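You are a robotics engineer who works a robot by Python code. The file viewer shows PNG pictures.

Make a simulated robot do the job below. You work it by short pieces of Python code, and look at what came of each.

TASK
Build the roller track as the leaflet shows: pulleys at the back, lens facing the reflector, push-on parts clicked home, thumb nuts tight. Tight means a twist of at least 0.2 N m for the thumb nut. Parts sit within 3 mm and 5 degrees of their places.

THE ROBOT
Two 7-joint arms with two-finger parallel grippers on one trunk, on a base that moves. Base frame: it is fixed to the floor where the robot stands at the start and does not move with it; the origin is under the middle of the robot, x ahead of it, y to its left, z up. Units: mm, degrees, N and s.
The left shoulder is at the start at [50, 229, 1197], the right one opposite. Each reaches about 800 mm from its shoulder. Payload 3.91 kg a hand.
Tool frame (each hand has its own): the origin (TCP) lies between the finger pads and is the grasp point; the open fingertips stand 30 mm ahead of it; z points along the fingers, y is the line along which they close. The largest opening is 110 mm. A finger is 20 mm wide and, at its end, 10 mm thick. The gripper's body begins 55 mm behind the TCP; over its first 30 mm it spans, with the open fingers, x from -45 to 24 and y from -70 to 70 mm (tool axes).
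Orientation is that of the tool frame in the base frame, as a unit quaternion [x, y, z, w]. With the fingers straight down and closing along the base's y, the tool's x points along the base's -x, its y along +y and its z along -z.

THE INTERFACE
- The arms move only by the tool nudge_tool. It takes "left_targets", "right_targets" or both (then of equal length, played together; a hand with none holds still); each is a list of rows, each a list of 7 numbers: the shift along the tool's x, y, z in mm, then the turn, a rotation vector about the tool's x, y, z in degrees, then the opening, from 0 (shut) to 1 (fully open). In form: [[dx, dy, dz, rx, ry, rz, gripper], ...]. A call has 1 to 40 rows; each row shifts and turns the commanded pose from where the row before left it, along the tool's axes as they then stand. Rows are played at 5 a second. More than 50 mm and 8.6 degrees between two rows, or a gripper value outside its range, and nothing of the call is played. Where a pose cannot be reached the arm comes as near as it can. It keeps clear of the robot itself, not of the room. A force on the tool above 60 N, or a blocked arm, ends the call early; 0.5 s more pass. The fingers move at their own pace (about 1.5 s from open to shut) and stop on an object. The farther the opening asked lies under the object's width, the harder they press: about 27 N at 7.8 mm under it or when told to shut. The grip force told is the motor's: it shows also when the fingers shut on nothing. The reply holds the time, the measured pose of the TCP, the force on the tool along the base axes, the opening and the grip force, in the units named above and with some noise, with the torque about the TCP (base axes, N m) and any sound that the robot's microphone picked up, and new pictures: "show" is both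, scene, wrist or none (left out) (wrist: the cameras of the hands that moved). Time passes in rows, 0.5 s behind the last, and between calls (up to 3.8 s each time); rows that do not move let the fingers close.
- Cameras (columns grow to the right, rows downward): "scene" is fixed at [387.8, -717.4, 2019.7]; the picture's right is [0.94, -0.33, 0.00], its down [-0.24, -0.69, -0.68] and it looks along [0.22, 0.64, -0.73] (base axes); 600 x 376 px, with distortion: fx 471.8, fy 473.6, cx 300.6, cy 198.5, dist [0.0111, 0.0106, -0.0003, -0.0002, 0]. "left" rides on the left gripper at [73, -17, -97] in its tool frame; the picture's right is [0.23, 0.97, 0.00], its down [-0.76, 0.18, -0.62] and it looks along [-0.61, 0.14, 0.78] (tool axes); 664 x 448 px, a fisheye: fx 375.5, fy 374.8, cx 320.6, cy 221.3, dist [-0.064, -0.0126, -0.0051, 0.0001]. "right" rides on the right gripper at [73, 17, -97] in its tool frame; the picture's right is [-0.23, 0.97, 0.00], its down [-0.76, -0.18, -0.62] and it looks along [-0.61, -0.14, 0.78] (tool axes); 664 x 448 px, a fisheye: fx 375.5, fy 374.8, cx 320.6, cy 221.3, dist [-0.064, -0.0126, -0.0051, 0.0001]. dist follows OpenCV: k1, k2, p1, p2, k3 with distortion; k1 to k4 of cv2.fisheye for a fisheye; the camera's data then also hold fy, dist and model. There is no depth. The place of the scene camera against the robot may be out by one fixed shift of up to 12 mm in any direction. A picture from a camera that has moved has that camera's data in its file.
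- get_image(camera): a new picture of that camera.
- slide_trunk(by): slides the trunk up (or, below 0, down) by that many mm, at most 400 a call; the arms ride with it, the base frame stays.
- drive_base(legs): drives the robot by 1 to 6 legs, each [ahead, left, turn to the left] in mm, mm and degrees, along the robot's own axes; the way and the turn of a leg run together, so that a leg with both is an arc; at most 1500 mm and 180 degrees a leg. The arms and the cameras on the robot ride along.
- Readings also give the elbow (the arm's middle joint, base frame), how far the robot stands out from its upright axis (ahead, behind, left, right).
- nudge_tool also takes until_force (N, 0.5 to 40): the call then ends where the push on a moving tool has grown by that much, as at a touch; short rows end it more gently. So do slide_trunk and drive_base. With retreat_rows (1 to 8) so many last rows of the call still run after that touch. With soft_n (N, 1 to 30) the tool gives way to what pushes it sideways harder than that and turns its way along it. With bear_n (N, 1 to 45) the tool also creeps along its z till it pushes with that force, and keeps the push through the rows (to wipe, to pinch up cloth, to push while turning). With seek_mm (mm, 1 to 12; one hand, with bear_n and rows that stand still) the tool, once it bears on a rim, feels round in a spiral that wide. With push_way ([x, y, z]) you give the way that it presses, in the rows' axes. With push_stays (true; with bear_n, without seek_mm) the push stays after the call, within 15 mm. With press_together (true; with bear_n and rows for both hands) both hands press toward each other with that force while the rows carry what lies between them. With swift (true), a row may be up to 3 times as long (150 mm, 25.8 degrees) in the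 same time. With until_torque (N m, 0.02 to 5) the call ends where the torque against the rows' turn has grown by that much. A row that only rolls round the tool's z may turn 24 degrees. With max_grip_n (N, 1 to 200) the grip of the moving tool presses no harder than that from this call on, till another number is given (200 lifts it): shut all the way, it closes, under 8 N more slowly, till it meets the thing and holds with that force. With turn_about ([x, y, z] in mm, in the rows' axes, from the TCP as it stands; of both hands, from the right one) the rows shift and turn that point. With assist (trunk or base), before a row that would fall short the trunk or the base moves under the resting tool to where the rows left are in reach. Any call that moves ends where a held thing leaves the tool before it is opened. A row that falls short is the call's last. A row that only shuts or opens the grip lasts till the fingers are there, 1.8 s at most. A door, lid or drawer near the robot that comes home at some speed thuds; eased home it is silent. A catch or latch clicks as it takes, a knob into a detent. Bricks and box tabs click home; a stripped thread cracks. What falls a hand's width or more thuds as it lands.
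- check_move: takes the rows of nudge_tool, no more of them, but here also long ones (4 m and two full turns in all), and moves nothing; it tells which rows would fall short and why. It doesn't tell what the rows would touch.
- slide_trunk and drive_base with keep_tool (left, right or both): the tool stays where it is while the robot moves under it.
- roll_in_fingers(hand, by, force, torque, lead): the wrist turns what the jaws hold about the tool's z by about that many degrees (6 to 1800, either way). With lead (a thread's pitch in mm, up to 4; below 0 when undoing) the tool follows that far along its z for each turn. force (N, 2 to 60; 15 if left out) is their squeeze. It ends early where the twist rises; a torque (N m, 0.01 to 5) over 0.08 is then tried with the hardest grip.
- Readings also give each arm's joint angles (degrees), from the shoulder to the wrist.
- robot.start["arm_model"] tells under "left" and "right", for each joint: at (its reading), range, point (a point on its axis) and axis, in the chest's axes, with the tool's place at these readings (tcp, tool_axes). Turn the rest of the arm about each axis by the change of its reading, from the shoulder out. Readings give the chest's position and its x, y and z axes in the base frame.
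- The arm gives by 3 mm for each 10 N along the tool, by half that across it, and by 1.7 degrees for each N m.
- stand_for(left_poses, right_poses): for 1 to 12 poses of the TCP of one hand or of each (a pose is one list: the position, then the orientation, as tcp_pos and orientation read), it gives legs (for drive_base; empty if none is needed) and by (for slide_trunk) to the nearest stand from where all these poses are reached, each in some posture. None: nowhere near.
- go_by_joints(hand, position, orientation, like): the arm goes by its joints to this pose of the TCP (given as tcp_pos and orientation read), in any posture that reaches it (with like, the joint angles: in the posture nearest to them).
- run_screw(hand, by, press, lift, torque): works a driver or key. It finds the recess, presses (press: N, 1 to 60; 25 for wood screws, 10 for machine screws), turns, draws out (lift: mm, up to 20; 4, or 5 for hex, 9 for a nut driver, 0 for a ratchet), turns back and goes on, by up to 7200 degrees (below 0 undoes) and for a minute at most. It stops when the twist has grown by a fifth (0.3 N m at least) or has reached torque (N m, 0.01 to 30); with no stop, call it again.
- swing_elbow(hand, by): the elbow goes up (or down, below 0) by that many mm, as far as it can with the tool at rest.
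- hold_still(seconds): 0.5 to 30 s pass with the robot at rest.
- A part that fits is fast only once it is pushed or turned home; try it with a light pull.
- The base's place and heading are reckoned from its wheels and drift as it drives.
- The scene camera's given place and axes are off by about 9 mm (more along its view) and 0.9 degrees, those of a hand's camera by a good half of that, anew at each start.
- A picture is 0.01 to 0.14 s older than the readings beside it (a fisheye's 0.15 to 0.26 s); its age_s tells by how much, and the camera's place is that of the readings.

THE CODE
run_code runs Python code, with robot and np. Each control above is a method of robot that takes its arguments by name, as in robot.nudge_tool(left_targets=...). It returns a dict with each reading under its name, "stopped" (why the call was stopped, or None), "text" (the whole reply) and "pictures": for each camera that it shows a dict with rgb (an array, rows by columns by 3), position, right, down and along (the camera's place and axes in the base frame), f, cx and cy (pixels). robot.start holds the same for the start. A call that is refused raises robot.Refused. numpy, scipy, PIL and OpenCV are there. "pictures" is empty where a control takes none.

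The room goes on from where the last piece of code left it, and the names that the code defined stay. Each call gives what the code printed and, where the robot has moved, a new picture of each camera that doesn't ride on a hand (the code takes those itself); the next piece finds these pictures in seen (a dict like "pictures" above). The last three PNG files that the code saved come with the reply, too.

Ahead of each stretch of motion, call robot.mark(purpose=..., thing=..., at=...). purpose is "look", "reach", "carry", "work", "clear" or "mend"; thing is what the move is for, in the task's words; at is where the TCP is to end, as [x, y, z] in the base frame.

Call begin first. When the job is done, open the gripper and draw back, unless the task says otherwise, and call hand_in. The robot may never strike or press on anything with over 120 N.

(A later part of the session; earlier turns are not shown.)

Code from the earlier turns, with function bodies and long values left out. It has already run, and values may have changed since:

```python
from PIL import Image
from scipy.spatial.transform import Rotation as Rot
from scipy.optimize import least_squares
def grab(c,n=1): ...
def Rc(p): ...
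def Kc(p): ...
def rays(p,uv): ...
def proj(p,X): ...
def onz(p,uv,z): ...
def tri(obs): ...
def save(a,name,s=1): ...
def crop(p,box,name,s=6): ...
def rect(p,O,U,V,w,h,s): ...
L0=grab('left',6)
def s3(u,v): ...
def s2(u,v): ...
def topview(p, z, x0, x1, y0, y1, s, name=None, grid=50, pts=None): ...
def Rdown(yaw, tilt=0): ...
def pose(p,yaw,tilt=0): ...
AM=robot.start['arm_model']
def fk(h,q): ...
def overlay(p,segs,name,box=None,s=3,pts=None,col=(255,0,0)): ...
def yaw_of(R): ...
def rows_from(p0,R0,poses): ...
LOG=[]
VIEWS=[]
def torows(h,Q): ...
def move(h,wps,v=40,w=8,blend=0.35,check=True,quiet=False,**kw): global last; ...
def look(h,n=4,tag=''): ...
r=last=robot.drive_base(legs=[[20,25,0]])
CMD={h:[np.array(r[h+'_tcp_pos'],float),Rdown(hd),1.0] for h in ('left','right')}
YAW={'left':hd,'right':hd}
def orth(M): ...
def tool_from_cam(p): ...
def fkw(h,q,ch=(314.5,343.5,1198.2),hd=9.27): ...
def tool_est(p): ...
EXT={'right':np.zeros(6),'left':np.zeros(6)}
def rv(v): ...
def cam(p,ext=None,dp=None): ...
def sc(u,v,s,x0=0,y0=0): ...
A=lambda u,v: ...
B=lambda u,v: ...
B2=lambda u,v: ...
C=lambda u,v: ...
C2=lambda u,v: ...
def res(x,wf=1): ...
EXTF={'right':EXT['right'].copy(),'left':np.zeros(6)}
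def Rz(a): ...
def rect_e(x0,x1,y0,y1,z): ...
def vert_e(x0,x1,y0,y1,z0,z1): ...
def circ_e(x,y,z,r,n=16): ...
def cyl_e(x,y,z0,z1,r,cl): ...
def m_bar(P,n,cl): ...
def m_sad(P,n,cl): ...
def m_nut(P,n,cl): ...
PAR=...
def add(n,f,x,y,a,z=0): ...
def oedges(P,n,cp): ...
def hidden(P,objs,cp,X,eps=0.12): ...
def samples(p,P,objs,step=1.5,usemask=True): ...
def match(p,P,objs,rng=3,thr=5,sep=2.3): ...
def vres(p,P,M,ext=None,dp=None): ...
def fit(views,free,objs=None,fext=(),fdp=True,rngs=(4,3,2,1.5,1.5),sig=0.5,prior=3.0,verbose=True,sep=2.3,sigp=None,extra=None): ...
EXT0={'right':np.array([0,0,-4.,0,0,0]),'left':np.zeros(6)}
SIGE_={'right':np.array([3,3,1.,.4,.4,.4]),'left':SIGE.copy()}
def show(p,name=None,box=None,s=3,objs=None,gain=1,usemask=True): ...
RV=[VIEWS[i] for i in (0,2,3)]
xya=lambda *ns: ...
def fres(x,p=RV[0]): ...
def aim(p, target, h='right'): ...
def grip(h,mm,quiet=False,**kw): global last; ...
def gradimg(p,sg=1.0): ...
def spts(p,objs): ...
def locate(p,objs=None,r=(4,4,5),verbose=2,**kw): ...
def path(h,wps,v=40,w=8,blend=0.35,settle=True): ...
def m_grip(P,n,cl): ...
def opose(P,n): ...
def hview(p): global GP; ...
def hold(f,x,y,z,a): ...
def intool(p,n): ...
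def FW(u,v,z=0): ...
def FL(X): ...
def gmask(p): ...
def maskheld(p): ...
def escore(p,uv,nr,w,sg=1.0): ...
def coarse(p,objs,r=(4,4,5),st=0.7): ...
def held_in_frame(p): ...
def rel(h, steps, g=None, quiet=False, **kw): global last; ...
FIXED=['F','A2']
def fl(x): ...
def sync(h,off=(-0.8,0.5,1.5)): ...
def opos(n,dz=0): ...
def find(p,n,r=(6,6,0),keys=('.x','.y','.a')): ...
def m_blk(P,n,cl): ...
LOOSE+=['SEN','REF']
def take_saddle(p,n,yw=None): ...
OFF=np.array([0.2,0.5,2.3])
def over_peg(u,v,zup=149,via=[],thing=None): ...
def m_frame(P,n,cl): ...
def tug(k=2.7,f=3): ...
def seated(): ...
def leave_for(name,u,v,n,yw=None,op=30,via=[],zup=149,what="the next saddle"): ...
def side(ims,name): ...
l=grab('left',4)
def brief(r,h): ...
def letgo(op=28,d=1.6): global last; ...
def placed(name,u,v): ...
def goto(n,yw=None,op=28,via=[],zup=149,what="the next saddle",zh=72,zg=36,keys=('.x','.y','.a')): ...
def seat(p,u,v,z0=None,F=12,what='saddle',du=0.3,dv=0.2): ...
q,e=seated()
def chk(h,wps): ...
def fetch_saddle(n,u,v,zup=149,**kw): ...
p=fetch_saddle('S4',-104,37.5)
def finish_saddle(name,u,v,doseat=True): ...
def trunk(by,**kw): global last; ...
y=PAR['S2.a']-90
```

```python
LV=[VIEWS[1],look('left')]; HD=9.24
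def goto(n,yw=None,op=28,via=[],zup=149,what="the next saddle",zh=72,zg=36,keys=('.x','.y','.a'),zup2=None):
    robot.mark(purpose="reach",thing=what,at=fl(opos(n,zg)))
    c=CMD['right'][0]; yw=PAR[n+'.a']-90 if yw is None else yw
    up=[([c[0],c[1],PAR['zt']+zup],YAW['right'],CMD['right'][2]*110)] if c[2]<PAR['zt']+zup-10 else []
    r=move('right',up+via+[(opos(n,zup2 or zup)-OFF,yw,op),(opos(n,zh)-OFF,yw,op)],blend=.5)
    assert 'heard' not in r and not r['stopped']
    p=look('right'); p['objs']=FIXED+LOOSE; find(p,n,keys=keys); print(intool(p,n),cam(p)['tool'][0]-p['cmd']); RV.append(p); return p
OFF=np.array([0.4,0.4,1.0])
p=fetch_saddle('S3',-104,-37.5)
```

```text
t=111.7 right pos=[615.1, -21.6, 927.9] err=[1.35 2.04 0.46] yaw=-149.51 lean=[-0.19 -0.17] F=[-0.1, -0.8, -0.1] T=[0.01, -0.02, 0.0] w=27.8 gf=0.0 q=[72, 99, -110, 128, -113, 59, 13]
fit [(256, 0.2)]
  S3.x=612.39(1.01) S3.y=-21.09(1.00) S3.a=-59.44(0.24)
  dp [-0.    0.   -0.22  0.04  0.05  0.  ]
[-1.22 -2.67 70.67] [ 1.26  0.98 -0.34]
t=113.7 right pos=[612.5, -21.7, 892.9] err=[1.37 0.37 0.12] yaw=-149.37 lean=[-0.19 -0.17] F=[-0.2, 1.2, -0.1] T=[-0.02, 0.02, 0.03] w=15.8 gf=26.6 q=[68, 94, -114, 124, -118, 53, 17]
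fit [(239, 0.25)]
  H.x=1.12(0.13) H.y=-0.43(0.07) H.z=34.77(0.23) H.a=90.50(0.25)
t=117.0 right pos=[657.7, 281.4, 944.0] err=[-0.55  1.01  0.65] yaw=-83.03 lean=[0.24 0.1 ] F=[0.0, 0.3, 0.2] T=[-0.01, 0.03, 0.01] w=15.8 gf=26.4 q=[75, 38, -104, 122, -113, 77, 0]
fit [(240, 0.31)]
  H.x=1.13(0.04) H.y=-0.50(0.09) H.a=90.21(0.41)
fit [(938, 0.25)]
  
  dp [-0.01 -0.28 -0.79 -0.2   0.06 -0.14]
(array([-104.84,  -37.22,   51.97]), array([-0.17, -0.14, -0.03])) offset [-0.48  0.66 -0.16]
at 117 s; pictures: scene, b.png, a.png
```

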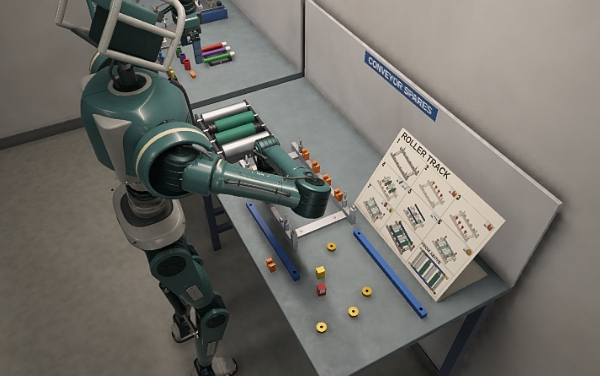

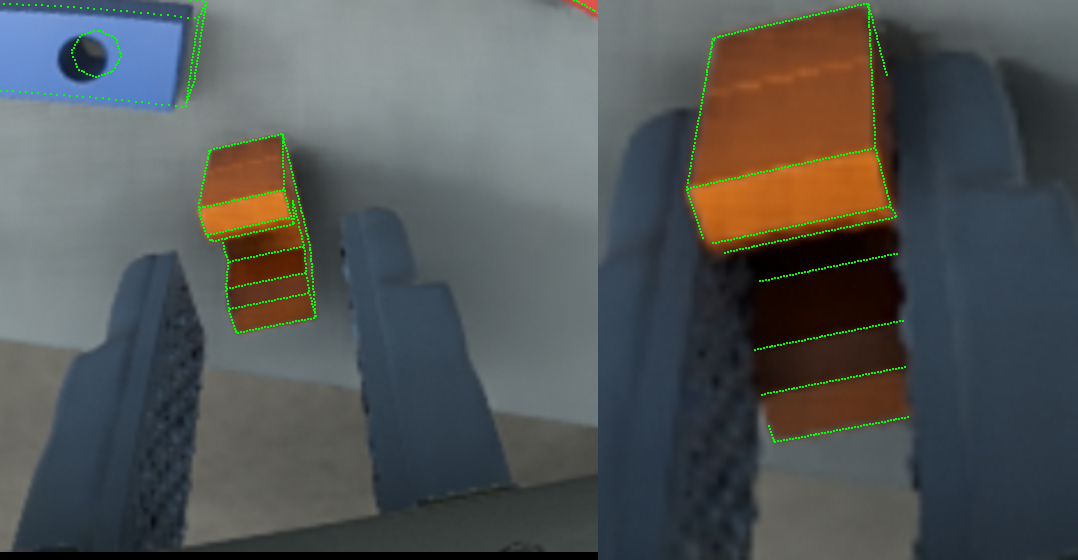

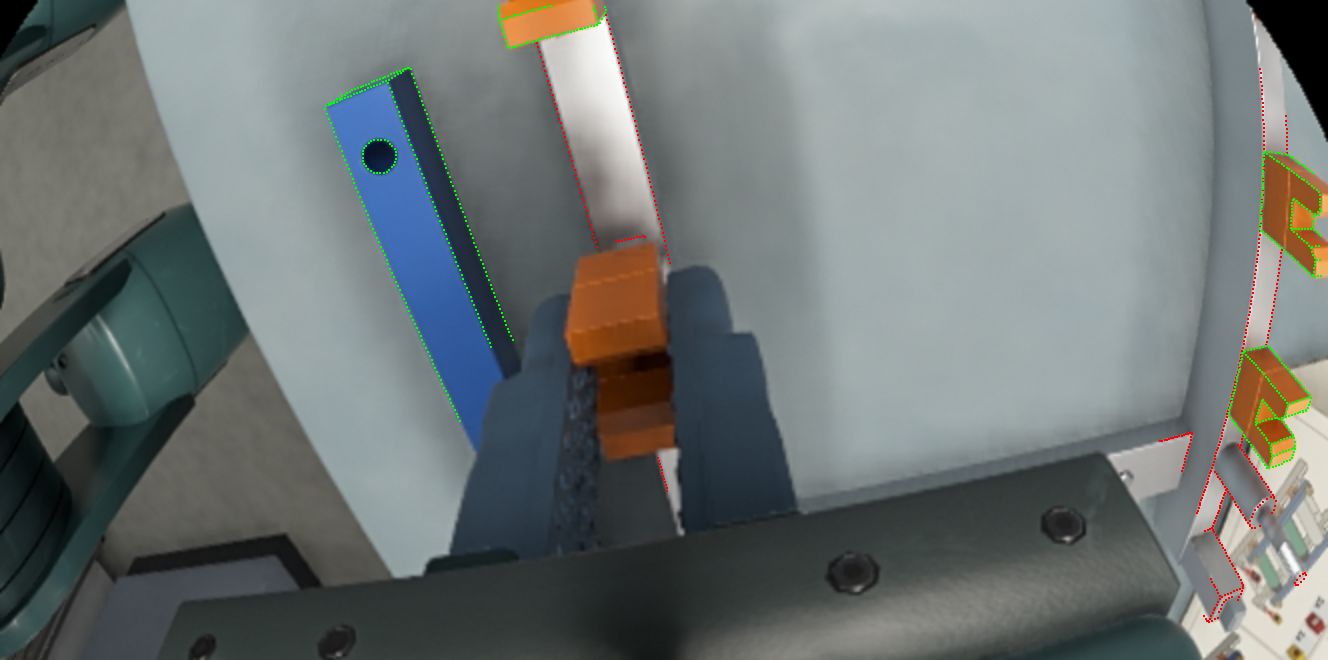

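```python
finish_saddle('B3',-104,-37.5)
p=goto('S2',zup=112,zup2=100,via=[(FW(-160,-100,112),-83,28)]); a=show(p,None,(200,40,460,280),2.3); a.save('b.png'); assert np.linalg.norm(intool(p,'S2')[:2])<5
b=take_saddle(p,'S2')
p=over_peg(-104,-112.5,zup=103,via=[(FW(-165,-112.5,103),-83,0)]); side([a,b],'b.png'); show(p,'a.png',s=2)
```

```text
t=119.7 right pos=[658.0, 281.0, 923.1] err=[-0.84  1.02 13.38] yaw=-82.94 lean=[ 0.09 -0.08] F=[0.1, 0.6, 1.0] T=[-0.01, 0.0, -0.03] w=15.8 gf=27.5 q=[73, 38, -105, 119, -115, 75, -1]  HEARD snap  STOP stopped in row 11 (right hand): the force on the tool changed by as much as
sunk 20.9 of 21.6
seated at (array([-104.14,  -37.73,   29.6 ]), array([-0.27,  0.04, -0.03]))
t=120.3 right pos=[658.1, 281.0, 923.1] err=[-0.74  1.02 -0.15] yaw=-82.94 lean=[-0.07 -0.25] F=[-1.5, -1.0, -2.4] T=[0.03, 0.0, -0.07] w=15.8 gf=27.5 q=[73, 37, -105, 119, -115, 75, -1]
t=121.2 right pos=[660.0, 281.2, 922.0] err=[1.16 1.22 2.3 ] yaw=-82.94 lean=[ 0.09 -0.08] F=[-0.1, -0.3, 0.6] T=[0.02, -0.02, 0.0] w=27.9 gf=0.1 q=[73, 38, -105, 119, -115, 75, -1]
t=123.7 right pos=[586.0, 67.9, 928.5] err=[-0.47  0.05  1.06] yaw=-81.24 lean=[ 0.09 -0.07] F=[-0.3, 1.2, -0.6] T=[-0.02, 0.02, 0.04] w=27.9 gf=0.0 q=[69, 87, -112, 139, -126, 64, -29]
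fit [(226, 0.16)]
  S2.x=586.10(1.00) S2.y=68.35(1.02) S2.a=10.12(0.25)
  dp [ 0.   -0.   -0.31  0.01  0.01 -0.  ]
[ 0.42  0.3  72.51] [-0.64  0.03  1.51]
t=125.8 right pos=[586.2, 69.2, 891.7] err=[-0.54  0.87  0.77] yaw=-80.02 lean=[0. 0.] F=[0.0, 0.5, 1.3] T=[0.0, -0.01, 0.0] w=15.9 gf=27.0 q=[65, 82, -114, 134, -131, 60, -26]
fit [(212, 0.21)]
  H.x=-0.69(0.15) H.y=-0.40(0.07) H.z=34.46(0.23) H.a=90.35(0.22)
t=128.2 right pos=[666.6, 209.0, 946.1] err=[-0.7   1.23  3.07] yaw=-82.78 lean=[-0.09  0.08] F=[-0.3, -1.0, 0.4] T=[-0.03, -0.01, -0.02] w=15.9 gf=27.4 q=[76, 53, -106, 126, -113, 74, -10]
fit [(232, 0.22)]
  H.x=-0.68(0.04) H.y=-0.43(0.06) H.a=90.37(0.26)
fit [(1161, 0.19)]
  
  dp [ 1.1  -0.63 -1.31 -0.08  0.07 -0.22]
(array([-103.28, -111.76,   53.39]), array([-0.01,  0.11,  0.23])) offset [1.12 1.24 1.25]
at 128 s; pictures: scene, b.png, a.png
```

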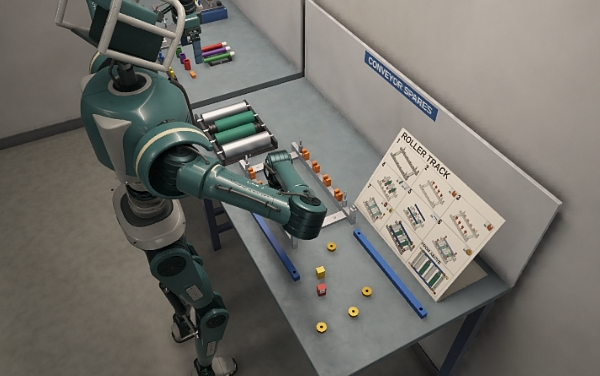

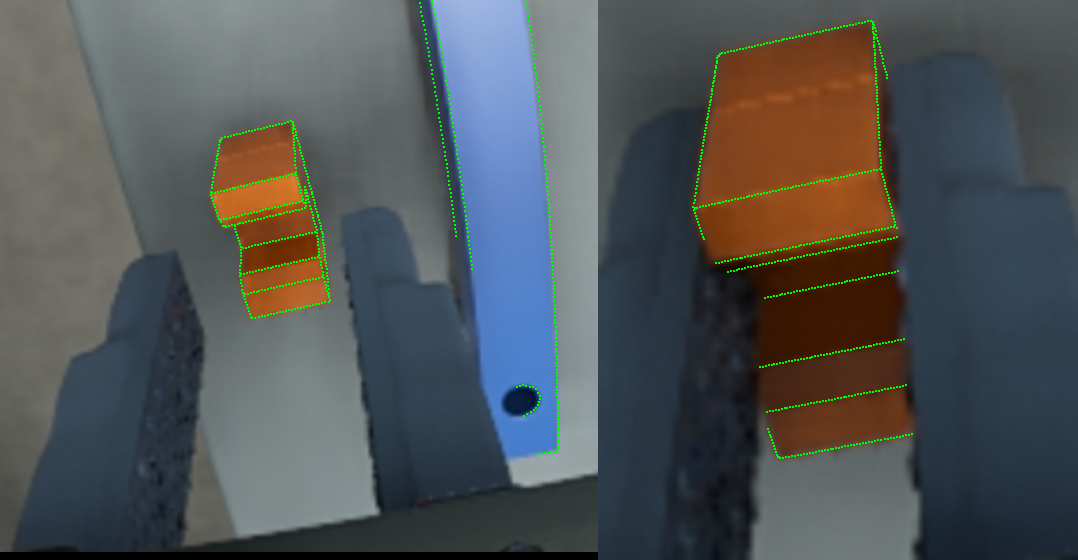

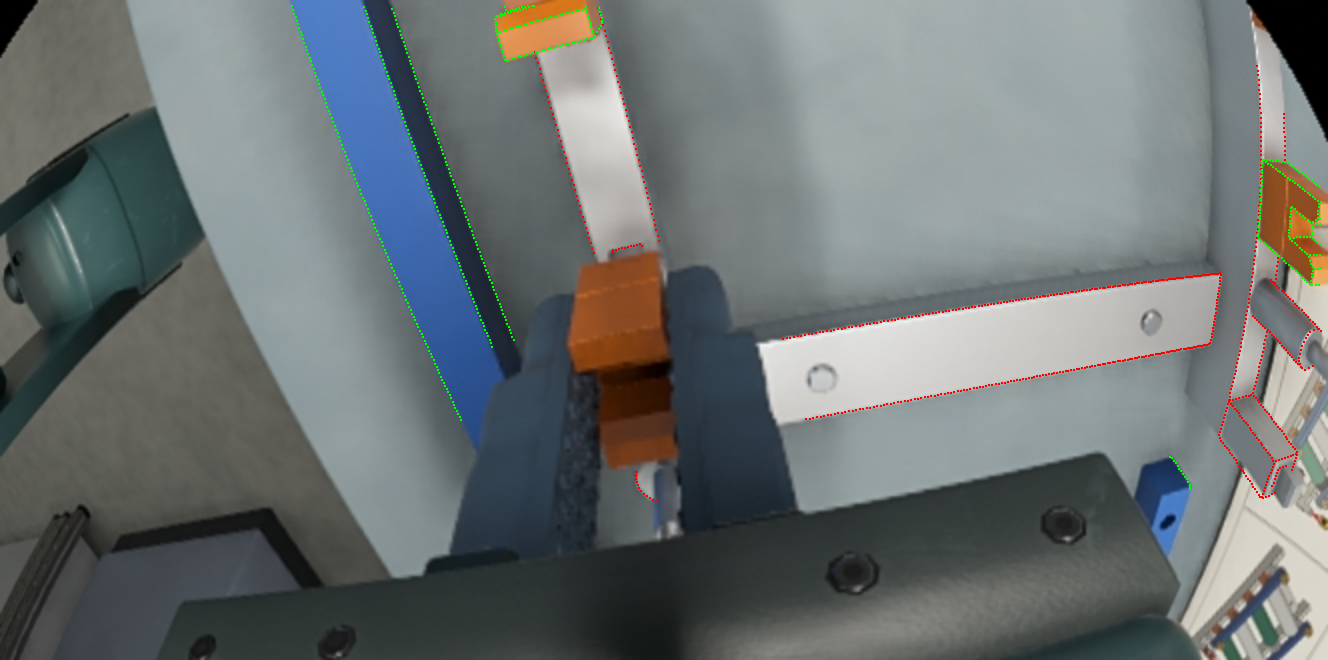

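```python
finish_saddle('B4',-104,-112.5)
l=LV[0]; crop(l,(220,0,520,250),'a.png',5)
q=dict(L0); q['rgb']=L0['rgb']*1.9
side([Image.fromarray(np.clip(v['rgb'][y0:y0+90,x0:x0+60]*1.6,0,255).astype(np.uint8)).resize((420,630),Image.BICUBIC) for v in (LV[0],LV[1]) for x0,y0 in ((140,110),(420,165))],'b.png')
```

```text
t=130.8 right pos=[667.2, 208.6, 923.3] err=[ 0.79  1.9  15.32] yaw=-82.78 lean=[ 0.09 -0.08] F=[1.9, 2.4, 0.1] T=[-0.06, -0.03, 0.0] w=15.9 gf=27.6 q=[74, 52, -107, 124, -116, 72, -11]  HEARD snap  STOP stopped in row 11 (right hand): the force on the tool changed by as much as
sunk 22.8 of 23.1
seated at (array([-103.98, -112.46,   30.11]), array([0.02, 0.  , 0.24]))
t=131.5 right pos=[667.2, 208.6, 923.3] err=[0.79 1.9  2.14] yaw=-82.78 lean=[ 0.09 -0.08] F=[1.4, 3.1, -0.1] T=[0.0, -0.03, -0.02] w=15.9 gf=27.0 q=[74, 52, -107, 124, -116, 72, -10]
Traceback (most recent call last):
  File "code44", line 2, in <module>
    finish_saddle('B4',-104,-112.5)
    ~~~~~~~~~~~~~^^^^^^^^^^^^^^^^^^
  File "code41", line 6, in finish_saddle
    assert tug(k=3.2); assert last['right_wrist_force'][2]<-1.0
                              ^^^^^^^^^^^^^^^^^^^^^^^^^^^^^^^^^
AssertionError
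at 132 s; pictures: scene
```

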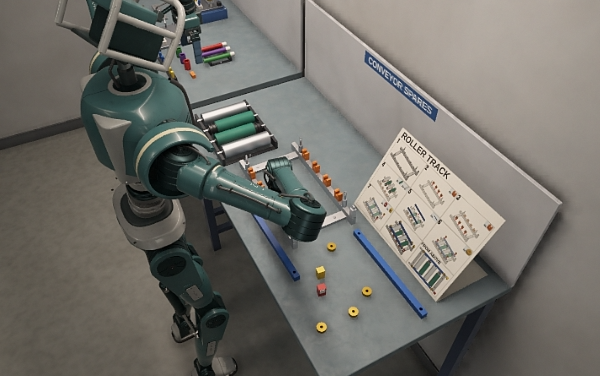

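```python
finish_saddle('B4',-104,-112.5,False)
l=LV[0]; crop(l,(220,0,520,250),'a.png',5)
side([Image.fromarray(np.clip(v['rgb'][y0:y0+90,x0:x0+60]*1.6,0,255).astype(np.uint8)).resize((420,630),Image.BICUBIC) for v in (LV[0],LV[1]) for x0,y0 in ((140,110),(420,165))],'b.png')
```

```text
t=132.2 right pos=[667.2, 208.6, 923.3] err=[0.79 1.9  1.24] yaw=-82.78 lean=[ 0.09 -0.08] F=[0.8, 2.4, -2.1] T=[-0.01, -0.03, -0.03] w=15.9 gf=27.5 q=[74, 52, -107, 124, -116, 72, -10]
t=133.1 right pos=[666.5, 207.1, 922.4] err=[0.09 0.4  2.3 ] yaw=-83.19 lean=[0. 0.] F=[-0.5, 0.0, -0.4] T=[0.02, 0.0, 0.02] w=27.8 gf=0.1 q=[73, 52, -107, 124, -116, 72, -10]
at 133 s; pictures: scene, a.png, b.png
```

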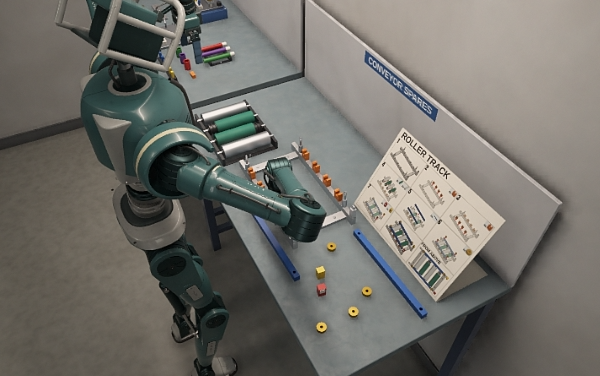

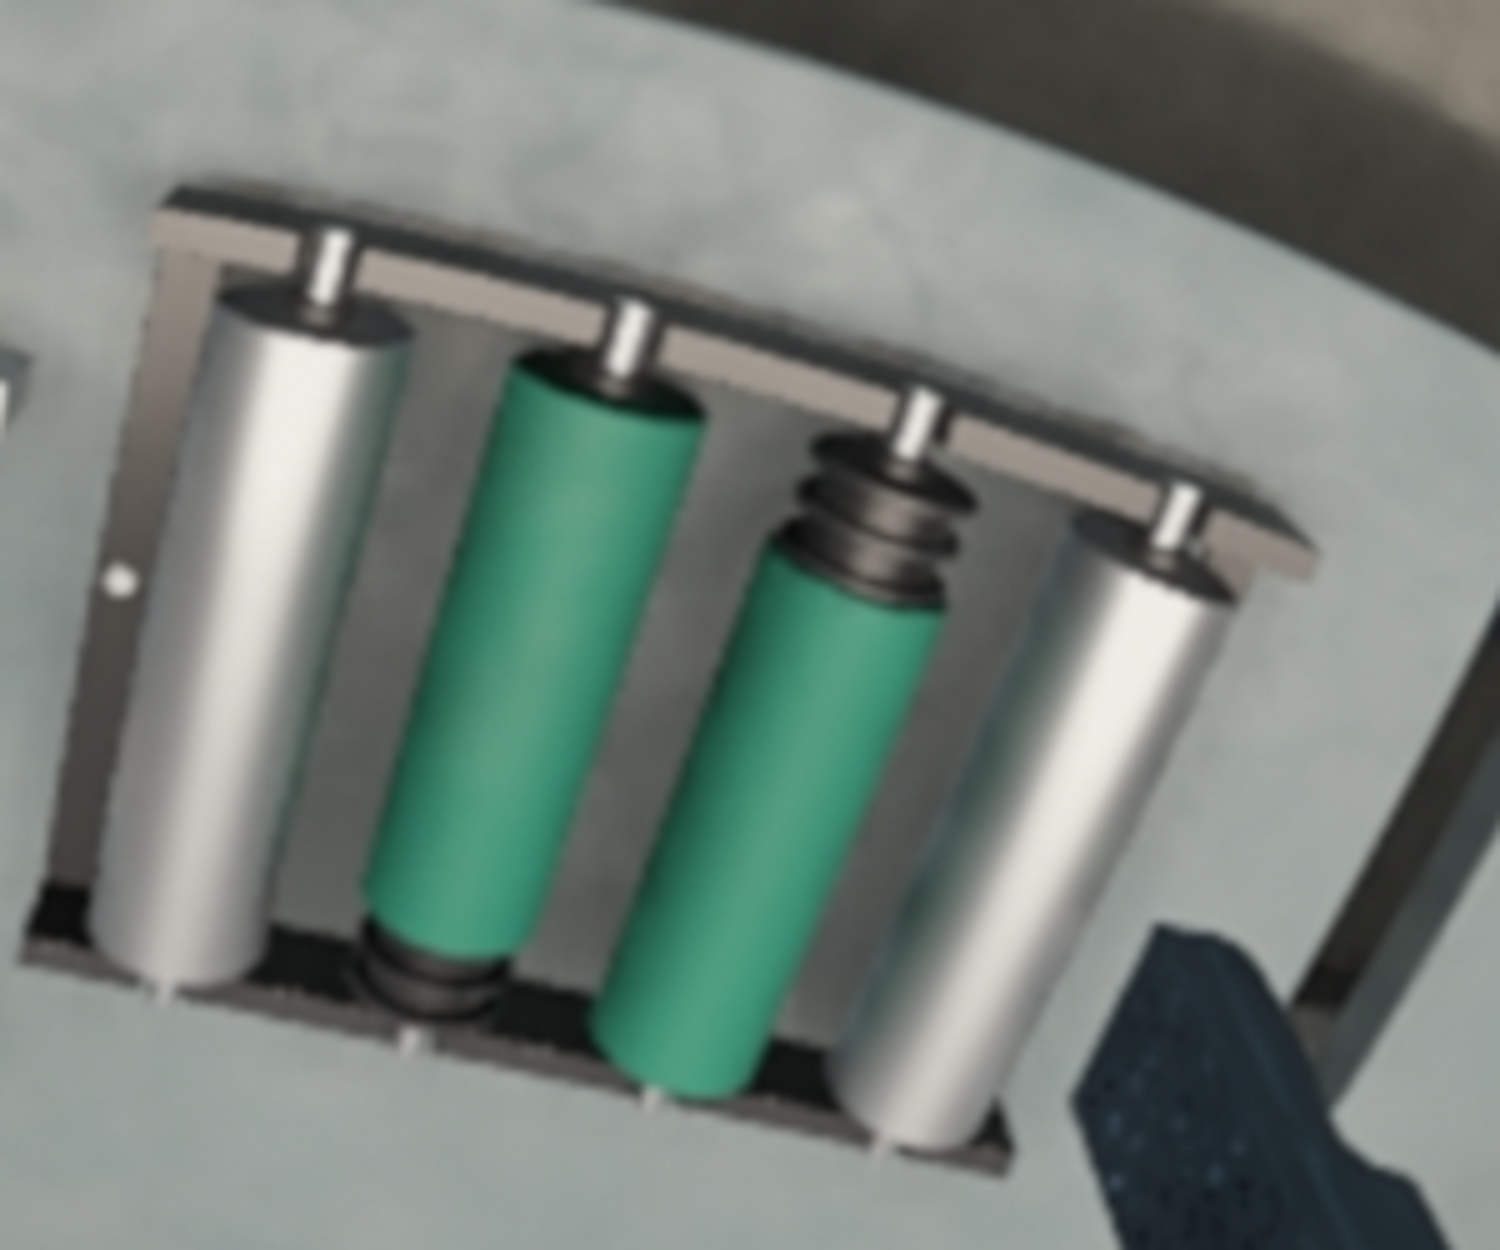

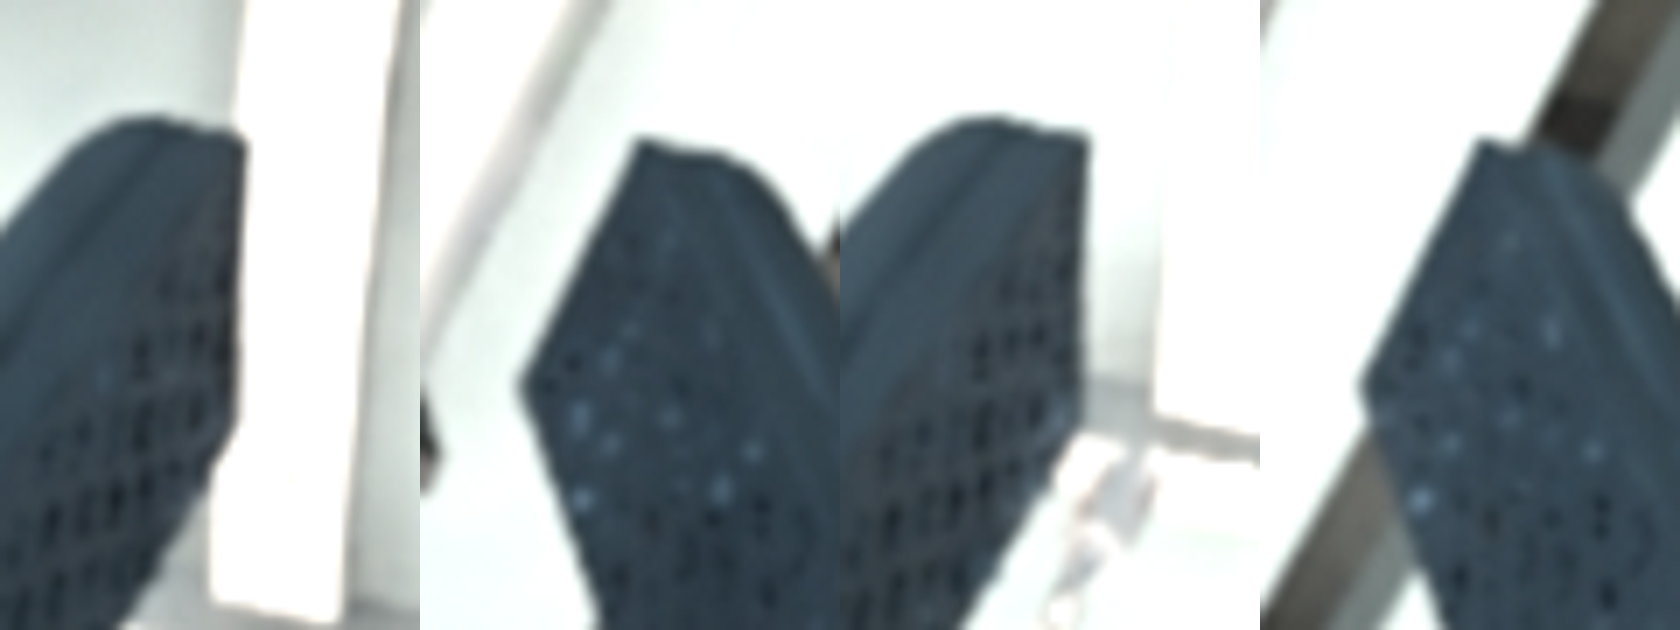

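```python
FINGL=[((9.5,-55.3,30),sc(252,130,7,140,110)),((-9.5,-55.3,30),sc(245,422,7,140,110)),((9.5,55.3,30),sc(218,132,7,420,165)),((-9.5,55.3,30),sc(96,384,7,420,165))]
def calib_fingers_left(FL_):
    def f(x):
        c=cam(LV[0],np.r_[x[:3],EXT['left'][3:5],x[3]]); a,R=c['tool']
        return np.concatenate([proj(c,a+R@np.array(P))[0]-uv for P,uv in FL_])
    s=least_squares(f,[0,0,0,0]); print('fingers',s.x,s.fun)
    EXT['left'][[0,1,2,5]]=s.x; EXT0['left']=np.r_[s.x[:3],0,0,s.x[3]]; SIGE_['left']=np.array([.5,.3,.7,.5,.5,.15]); EXTF['left']=EXT['left'].copy()
calib_fingers_left(FINGL)
LV[0]['objs']=['F','bar1']; LV[1]['objs']=['F','A1','B1']
for q in LV: q['mask']=gmask(q)
for k in range(2):
    fit(LV[:1],[],fext=('left',),rngs=(8,6,4,3,2),verbose=2,sep=3.5); calib_fingers_left(FINGL)
def sw(E): return [((a[2],a[0],a[1]),(b[2],b[0],b[1])) for a,b in E]
def m_rol(P,n,cl,green=False):
    c=(cl[1],cl[2]); L=P['rl']; r=P['rr']; L2=L-P['rp'] if green else L
    E=cyl_e(0,0,-L,L2,r,c)+circ_e(0,0,-L,r,24)+circ_e(0,0,L2,r,24)+circ_e(0,0,-P['al'],P['ar'],8)+circ_e(0,0,P['al'],P['ar'],8)
    return sw(E),[(0,0,r,-L,L2,0,0),(0,0,r-3,L2-1,L,0,0),(0,0,P['ar'],-P['al'],P['al'],0,0)]
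def m_grn(P,n,cl):
    _=P['rl'],P['rr'],P['rp'],P['al'],P['ar']; return m_rol(P,n,cl,True)
PAR.update(rl=92,rr=24,rp=30,al=113,ar=5)
cL=cam(LV[0]); cR=cam(RV[0])
for i,(a,b,f) in enumerate([((162,1000),(1235,196),(335,230)),((408,1052),(1343,193),(635,302)),((650,1108),(1436,196),(924,392)),((878,1157),(1512,201),(1186,485))]):
    X,e=tri([(cL,sc(*a,5,220,0)),(cR,sc(*b,2.5))]); Y=onz(cL,[sc(*f,5,220,0)],X[2])[0]; print(X,e,Y,np.linalg.norm(X-Y)); m=(X+Y)/2
    add('R%d'%(i+1),m_grn if i in(1,2) else m_rol,m[0],m[1],np.degrees(np.arctan2(*(X-Y)[1::-1]))+(180 if i==2 else 0),m[2]-5-PAR['zt'])
ROL=['R1','R2','R3','R4']
for q in LV+[RV[0]]: q['objs']=q['objs']+ROL
fit([LV[0],RV[0]],xya(*ROL)+[n+'.z' for n in ROL]+['rl','rr','rp'],objs=ROL,fdp=False,rngs=(4,3,2))
show(LV[0],'a.png',s=2.6)
```

```text
fingers [ 0.63  2.67  4.03 -0.09] [ 0.19 -0.04 -0.23  0.11  0.06  0.2  -0.04 -0.27]
fit [(724, 0.17)]
  
  ext left [ 0.5   2.73  4.17  0.24  0.   -0.03] [0.46 0.29 0.61 0.11 0.11 0.11]
  dp [ 0.44  0.65 -0.29 -0.02  0.   -0.08]
fingers [0.69 3.45 3.91 0.04] [ 0.14 -0.01 -0.18  0.06  0.03  0.17 -0.01 -0.23]
fit [(723, 0.17)]
  
  ext left [0.54 3.45 4.12 0.26 0.   0.05] [0.46 0.29 0.61 0.11 0.11 0.11]
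  dp [ 0.6   0.17 -0.42 -0.01  0.   -0.01]
fingers [0.7  3.51 3.9  0.05] [ 0.13 -0.01 -0.17  0.05  0.03  0.17 -0.   -0.22]
[777.67 616.9  888.7 ] [0.2, 0.2] [556.14 588.54 888.7 ] 223.3391833869371
[768.81 687.71 888.14] [0.2, 0.2] [547.11 658.72 888.14] 223.59006906340764
[760.28 759.37 889.15] [0.2, 0.2] [538.45 729.96 889.15] 223.7694911175976
[751.27 831.35 889.01] [0.0, 0.0] [528.92 801.77 889.01] 224.30750452390137
fit [(810, 0.22), (360, 0.19)]
  R1.x=666.76(0.17) R1.y=603.32(0.14) R1.a=7.16(0.12) R2.x=657.53(0.18) R2.y=672.97(0.18) R2.a=6.96(0.14) R3.x=649.12(0.24) R3.y=744.95(0.24) R3.a=187.35(0.13) R4.x=640.07(0.20) R4.y=817.37(0.40) R4.a=6.95(0.17) R1.z=29.60(0.42) R2.z=30.75(0.43) R3.z=29.63(0.46) R4.z=29.27(0.54) rl=89.98(0.08) rr=24.37(0.07) rp=28.05(0.23)
at 133 s; pictures: a.png
```

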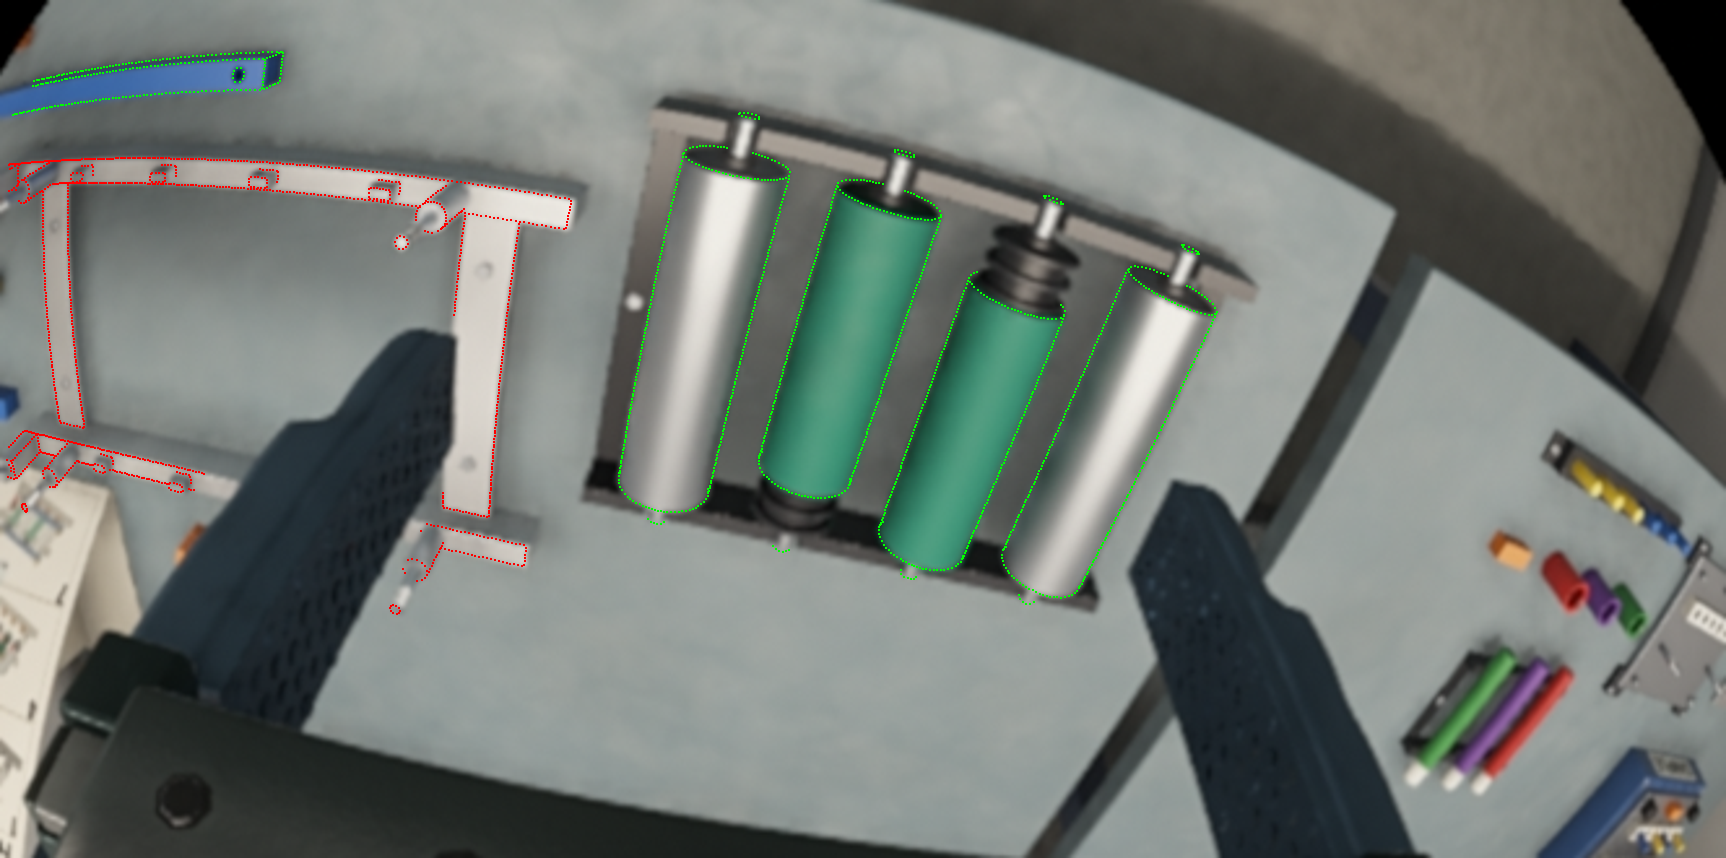

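```python
PAR.update(al=112)
for n in ROL: PAR[n+'.z']=29.8
robot.mark(purpose="clear",thing="draw back from the saddles, toward the back bar",at=fl(opos('bar2',110)))
c=CMD['right'][0]
move('right',[([c[0],c[1],PAR['zt']+149],YAW['right'],28),(opos('bar2',149)-OFF,PAR['bar2.a']-90,32),(opos('bar2',110)-OFF,PAR['bar2.a']-90,32)],blend=.5)
pb=look('right'); pb['objs']=FIXED+LOOSE; RV.append(pb); show(pb,'a.png',s=2.2)
def ik(h,pos,R,q0,wq=0.02):
    ch=np.array(last['chest position']); Z=Rz(HD); lo,hi=np.array(AM[h]['range']).T
    def f(q):
        a,Rm,_=fk(h,q); return np.r_[ch+Z@a-pos,5*(Rot.from_matrix(Z@Rm)*R.inv()).as_rotvec(degrees=True),wq*(q-q0)*[5,1,1,1,1,1,0.1]]
    s=least_squares(f,np.clip(q0,lo+1,hi-1),bounds=(lo,hi)); return s.x,np.linalg.norm(s.fun[:6]),ch+Z@fk(h,s.x)[2][3]
rng_=np.random.default_rng(0); seen_=[]
for i in range(40):
    q0=np.array([80,40,rng_.choice([-100,100]),100,rng_.choice([-100,100]),rng_.choice([-80,80]),rng_.uniform(-150,150)])
    q,e,el=ik('left',opos('R2',190),Rdown(7),q0)
    if e<1 and not any(np.abs(q-s).max()<20 for s in seen_): seen_.append(q); print(q.round(),el.round())
```

```text
t=136.4 right pos=[899.1, -63.7, 967.1] err=[0.41 2.5  1.66] yaw=-81.97 lean=[ 0.1  -0.24] F=[0.5, 0.0, 0.8] T=[0.01, -0.01, -0.01] w=30.7 gf=0.0 q=[80, 59, -98, 61, -87, 73, -87]
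[ 79.  65. -80. 119.  86. -92.  52.] [ 430.  870. 1255.]
[  84.   65.  -85.  119.  -93.   90. -128.] [ 430.  870. 1265.]
[-36. 147.  13. 119. 123. -42.  38.] [ 469.  767. 1481.]
at 136 s; pictures: scene, a.png
```

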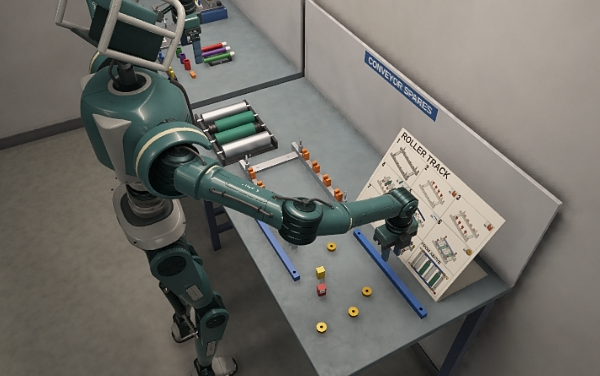

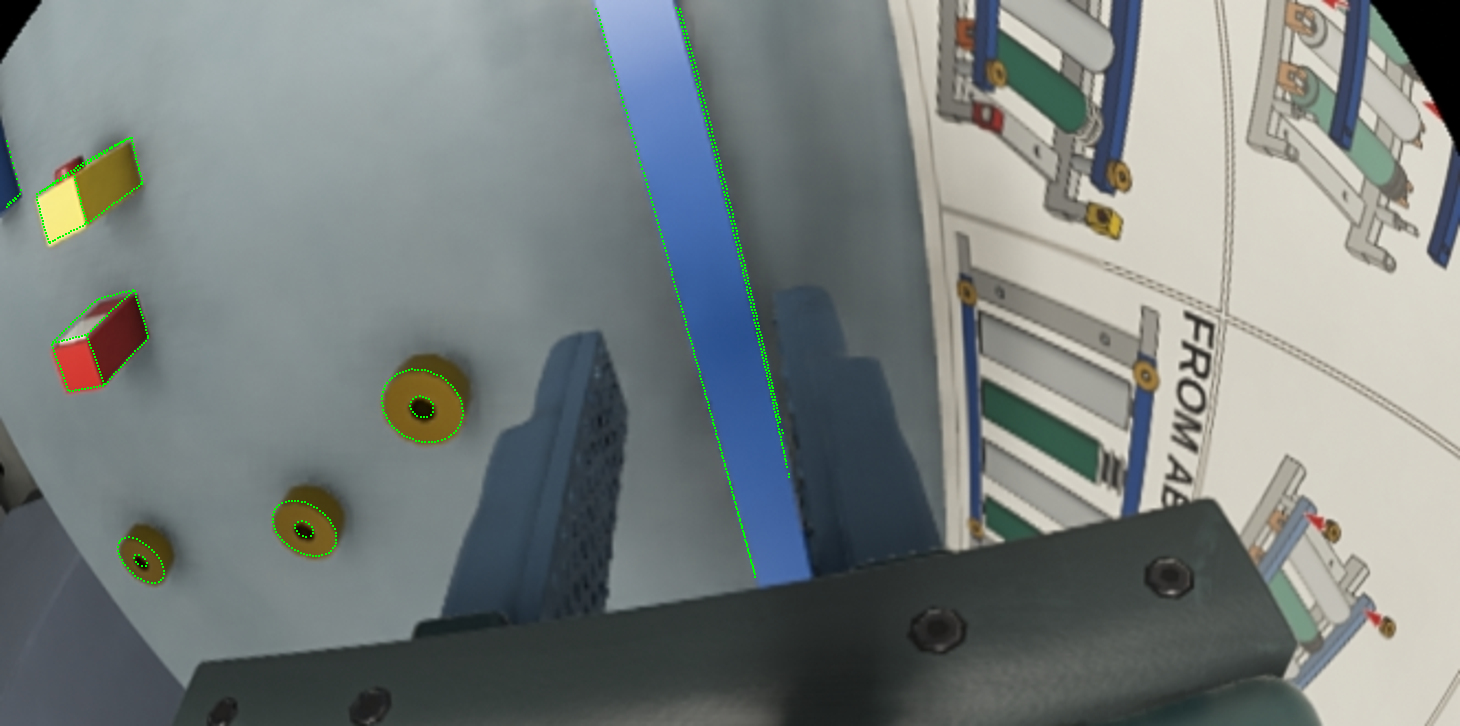

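```python
qa=np.array(last['left_joint angles']); qb,_,_=ik('left',opos('R2',150),Rdown(7.1),np.array([82,65,-85,119,-93,90,-128.])); print(qb)
ch=np.array(last['chest position']); zmin=9999
for t in np.linspace(0,1,9):
    a,R,P=fk('left',qa+(qb-qa)*t); print((ch+Rz(HD)@a).round(),(Rz(HD)@R[:,2]),(ch+Rz(HD)@P[3]).round())
robot.mark(purpose="reach",thing="the green roller with its pulley at the back",at=fl(opos('R2',18)))
r=last=robot.go_by_joints(hand='left',position=fl(opos('R2',150)),orientation=fl(Rdown(7.1).as_quat()),like=fl(qb))
CMD['left']=[opos('R2',150),Rdown(7.1),1.0]; YAW['left']=7.1; brief(r,'left'); print(r['chest position'])
l=look('left'); l['objs']=FIXED+['bar1']+ROL; LV.append(l); locate(l,['F']+ROL); show(l,'a.png',s=2.4)
```

```text
[  81.67   64.66  -90.75  118.36  -97.1    84.42 -128.07]
[ 535.  619. 1302.] [-0.  0. -1.] [ 318.  825. 1467.]
[ 548.  671. 1289.] [ 0.07 -0.06 -1.  ] [ 286.  845. 1431.]
[ 558.  712. 1262.] [ 0.12 -0.13 -0.98] [ 269.  862. 1389.]
[ 569.  736. 1224.] [ 0.13 -0.19 -0.97] [ 268.  875. 1346.]
[ 584.  742. 1180.] [ 0.13 -0.24 -0.96] [ 282.  883. 1305.]
[ 604.  731. 1136.] [ 0.09 -0.25 -0.96] [ 309.  887. 1273.]
[ 624.  709. 1096.] [ 0.05 -0.23 -0.97] [ 347.  886. 1254.]
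[ 642.  687. 1063.] [ 0.01 -0.14 -0.99] [ 389.  880. 1248.]
[ 658.  673. 1036.] [-0.  0. -1.] [ 432.  869. 1258.]
t=140.7 left pos=[657.3, 673.0, 1036.7] err=[-0.23  0.03  0.46] yaw=7.22 lean=[ 0.12 -0.11] F=[-0.7, 0.7, -0.7] T=[-0.04, -0.05, 0.0] w=110.2 gf=0.1 q=[83, 65, -92, 118, -97, 84, -128]
[315.7, 343.1, 1279.7]
fit [(1322, 0.25)]
  
  dp [-0.51 -1.66  0.13 -0.08 -0.01  0.26]
at 141 s; pictures: scene, a.png
```

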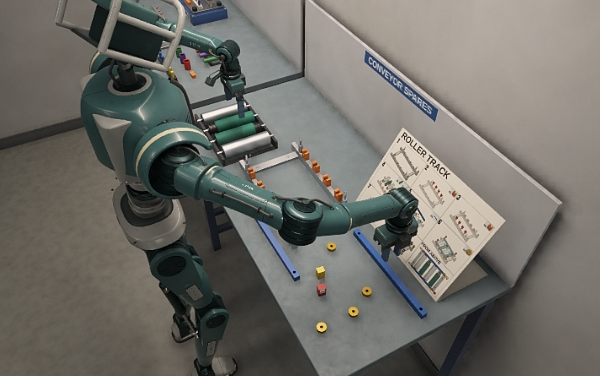

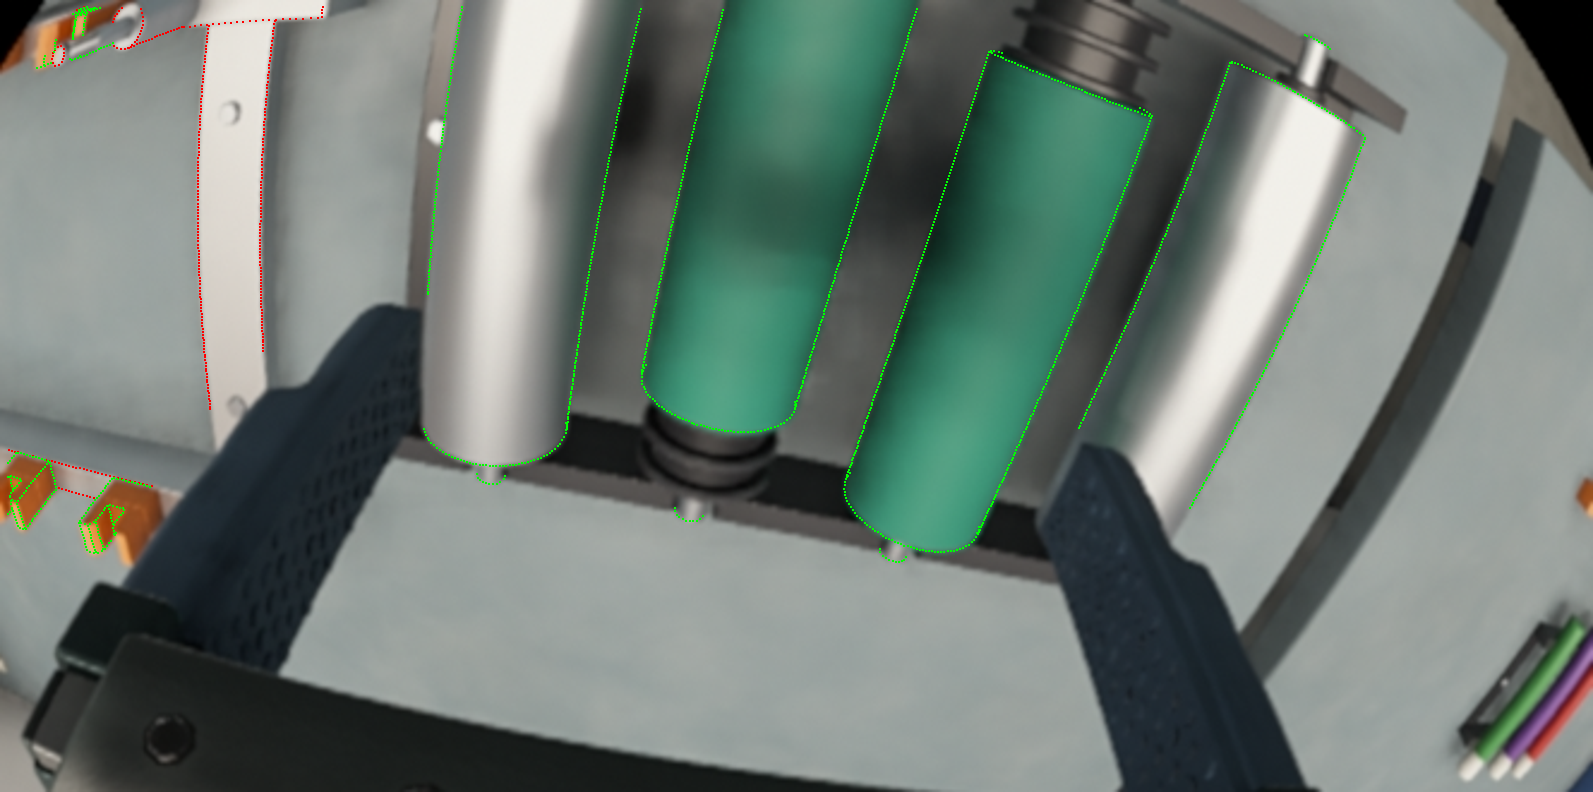

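```python
fit([LV[0],RV[0],l],xya(*ROL)+[n+'.z' for n in ROL]+['rl','rr','rp','al'],fext=('left',),rngs=(3,2,1.5),verbose=2)
print(intool(l,'R2'))
ROLL={'left':0.,'right':0.}
def Rdown(yaw,roll=0): return Rot.from_euler('z',yaw,degrees=True)*Rot.from_euler('x',roll,degrees=True)*Rot.from_quat([0,1,0,0])
def path(h,wps,v=40,w=8,blend=0.35,settle=True):
    p0,R0,g0=CMD[h]; K=np.array([list(p0)+[YAW[h],g0*110,ROLL[h]]]+[list(q[0])+[q[1],q[2],q[3] if len(q)>3 else 0] for q in wps],float)
    ds=lambda K:np.maximum(np.maximum(np.linalg.norm(np.diff(K[:,:3],axis=0),axis=1)/v,np.hypot(np.diff(K[:,3]),np.diff(K[:,5]))/w),1e-5)
    d=ds(K); P=[K[0]]
    for i in range(1,len(K)-1):
        b=blend*min(d[i-1],d[i]); A=K[i]+(K[i-1]-K[i])*b/d[i-1]; B=K[i]+(K[i+1]-K[i])*b/d[i]
        for t in np.linspace(0,1,9): P.append((1-t)**2*A+2*t*(1-t)*K[i]+t*t*B)
    P=np.array(P+[K[-1]]); s=np.r_[0,np.cumsum(ds(P))]
    for n in range(1,80):
        prof=np.minimum(np.minimum(1,np.arange(1,n+1)*0.4),np.r_[[.05,.3,.65],np.ones(80)][:n][::-1])
        if prof.sum()>=s[-1]: break
    t=np.cumsum(np.r_[prof,0])/prof.sum()*s[-1]
    return np.array([np.interp(t,s,P[:,k]) for k in range(6)]).T
def torows(h,Q): return rows_from(CMD[h][0],CMD[h][1],[(q[:3],Rdown(q[3],q[5] if len(q)>5 else ROLL[h]),float(np.clip(q[4]/110,0,1))) for q in Q])
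def move(h,wps,v=40,w=8,blend=0.35,check=True,quiet=False,dry=False,**kw):
    global last
    Q=path(h,wps,v,w,blend); rows=torows(h,Q)
    if check:
        t=robot.check_move(**{h+'_targets':rows})['text']
        if dry: return len(rows),t
        if 'every row is in reach' not in t: raise RuntimeError(t)
    r=robot.nudge_tool(**{h+'_targets':rows},**kw); last=r; LOG.append(r)
    CMD[h]=[Q[-1,:3].copy(),Rdown(Q[-1,3],Q[-1,5]),Q[-1,4]/110]; YAW[h]=Q[-1,3]; ROLL[h]=Q[-1,5]
    if not quiet or r['stopped'] or 'heard' in r: brief(r,h)
    return r
def rel(h,steps,g=None,quiet=False,**kw):
    global last
    g=CMD[h][2]*110 if g is None else g; P=np.r_[CMD[h][0],YAW[h]]; Q=[]
    for s in steps: P=P+np.r_[s,0,0][:4]; Q.append(np.r_[P,g])
    r=last=robot.nudge_tool(**{h+'_targets':torows(h,Q)},**kw); LOG.append(r)
    CMD[h]=[P[:3].copy(),Rdown(P[3],ROLL[h]),g/110]; YAW[h]=P[3]
    if not quiet: brief(r,h)
    return r
for ro in (0,-10,-15,-20): print(ro,move('left',[(FW(0,-112.5,150),7.1,0,ro),(FW(0,-112.5,69),7.1,0,ro)],dry=True))
print(move('left',[(FW(0,-37.5,150),7.1,0,0),(FW(0,-37.5,69),7.1,0,0)],dry=True))
```

```text
fit [(1610, 0.19), (1979, 0.16), (1461, 0.19)]
  R1.x=666.98(0.19) R1.y=603.23(0.15) R1.a=7.04(0.09) R2.x=657.75(0.21) R2.y=673.07(0.19) R2.a=6.94(0.09) R3.x=649.63(0.23) R3.y=745.16(0.27) R3.a=187.05(0.09) R4.x=640.41(0.19) R4.y=817.14(0.40) R4.a=6.92(0.13) R1.z=29.55(0.39) R2.z=30.58(0.46) R3.z=29.55(0.47) R4.z=29.69(0.55) rl=89.76(0.12) rr=24.53(0.06) rp=27.68(0.19) al=111.72(0.20)
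  ext left [0.55 3.37 3.93 0.26 0.04 0.03] [0.42 0.28 0.52 0.08 0.08 0.09]
  dp [ 0.89  0.25 -0.2   0.03 -0.02 -0.07]
  dp [-0.07  0.13  0.13 -0.08  0.01 -0.26]
  dp [-0.13 -1.72  0.14 -0.02  0.03  0.14]
[ -1.13   1.63 149.42]
0 (18, 'left hand would fall short: row 14, 15 (row 14: joint 2 at its end (1 is at the shoulder); short by 23.0 mm and 0.0 degrees; the last pose is in reach with the trunk moved by -150.0 mm; with assist the robot looks for a place from which the rows are in reach)')
-10 (18, 'every row is in reach')
-15 (18, 'every row is in reach')
-20 (18, 'every row is in reach')
(16, 'every row is in reach')
at 141 s; pictures: scene
```

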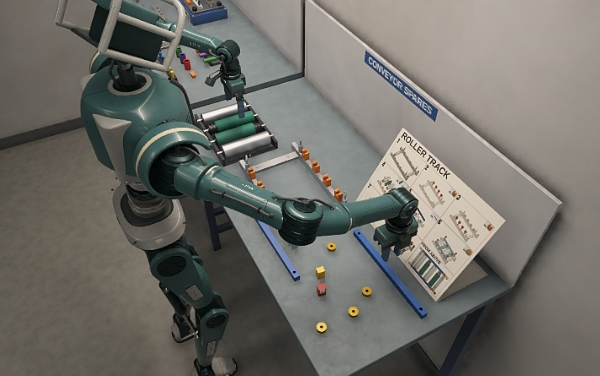

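```python
move('left',[(aim(l,opos('R2',58)),7.0,56)])
l=look('left'); l['objs']=FIXED+['bar1']+ROL; LV.append(l); locate(l,['F']+ROL,r=(3,3,3)); print(intool(l,'R2'),cam(l)['tool'][0]-l['cmd']); show(l,'a.png',s=2.2)
```

```text
t=142.2 left pos=[658.5, 674.4, 945.5] err=[-0.14 -0.13  0.68] yaw=6.77 lean=[-0.11 -0.12] F=[-0.2, -0.4, -0.2] T=[0.01, -0.02, -0.01] w=57.1 gf=0.1 q=[73, 61, -97, 112, -106, 73, -128]
fit [(1590, 0.39)]
  
  dp [-0.02 -0.98 -0.91  0.21  0.03  0.16]
[-0.21 -0.25 57.05] [-0.96 -1.33 -0.75]
at 142 s; pictures: scene, a.png
```

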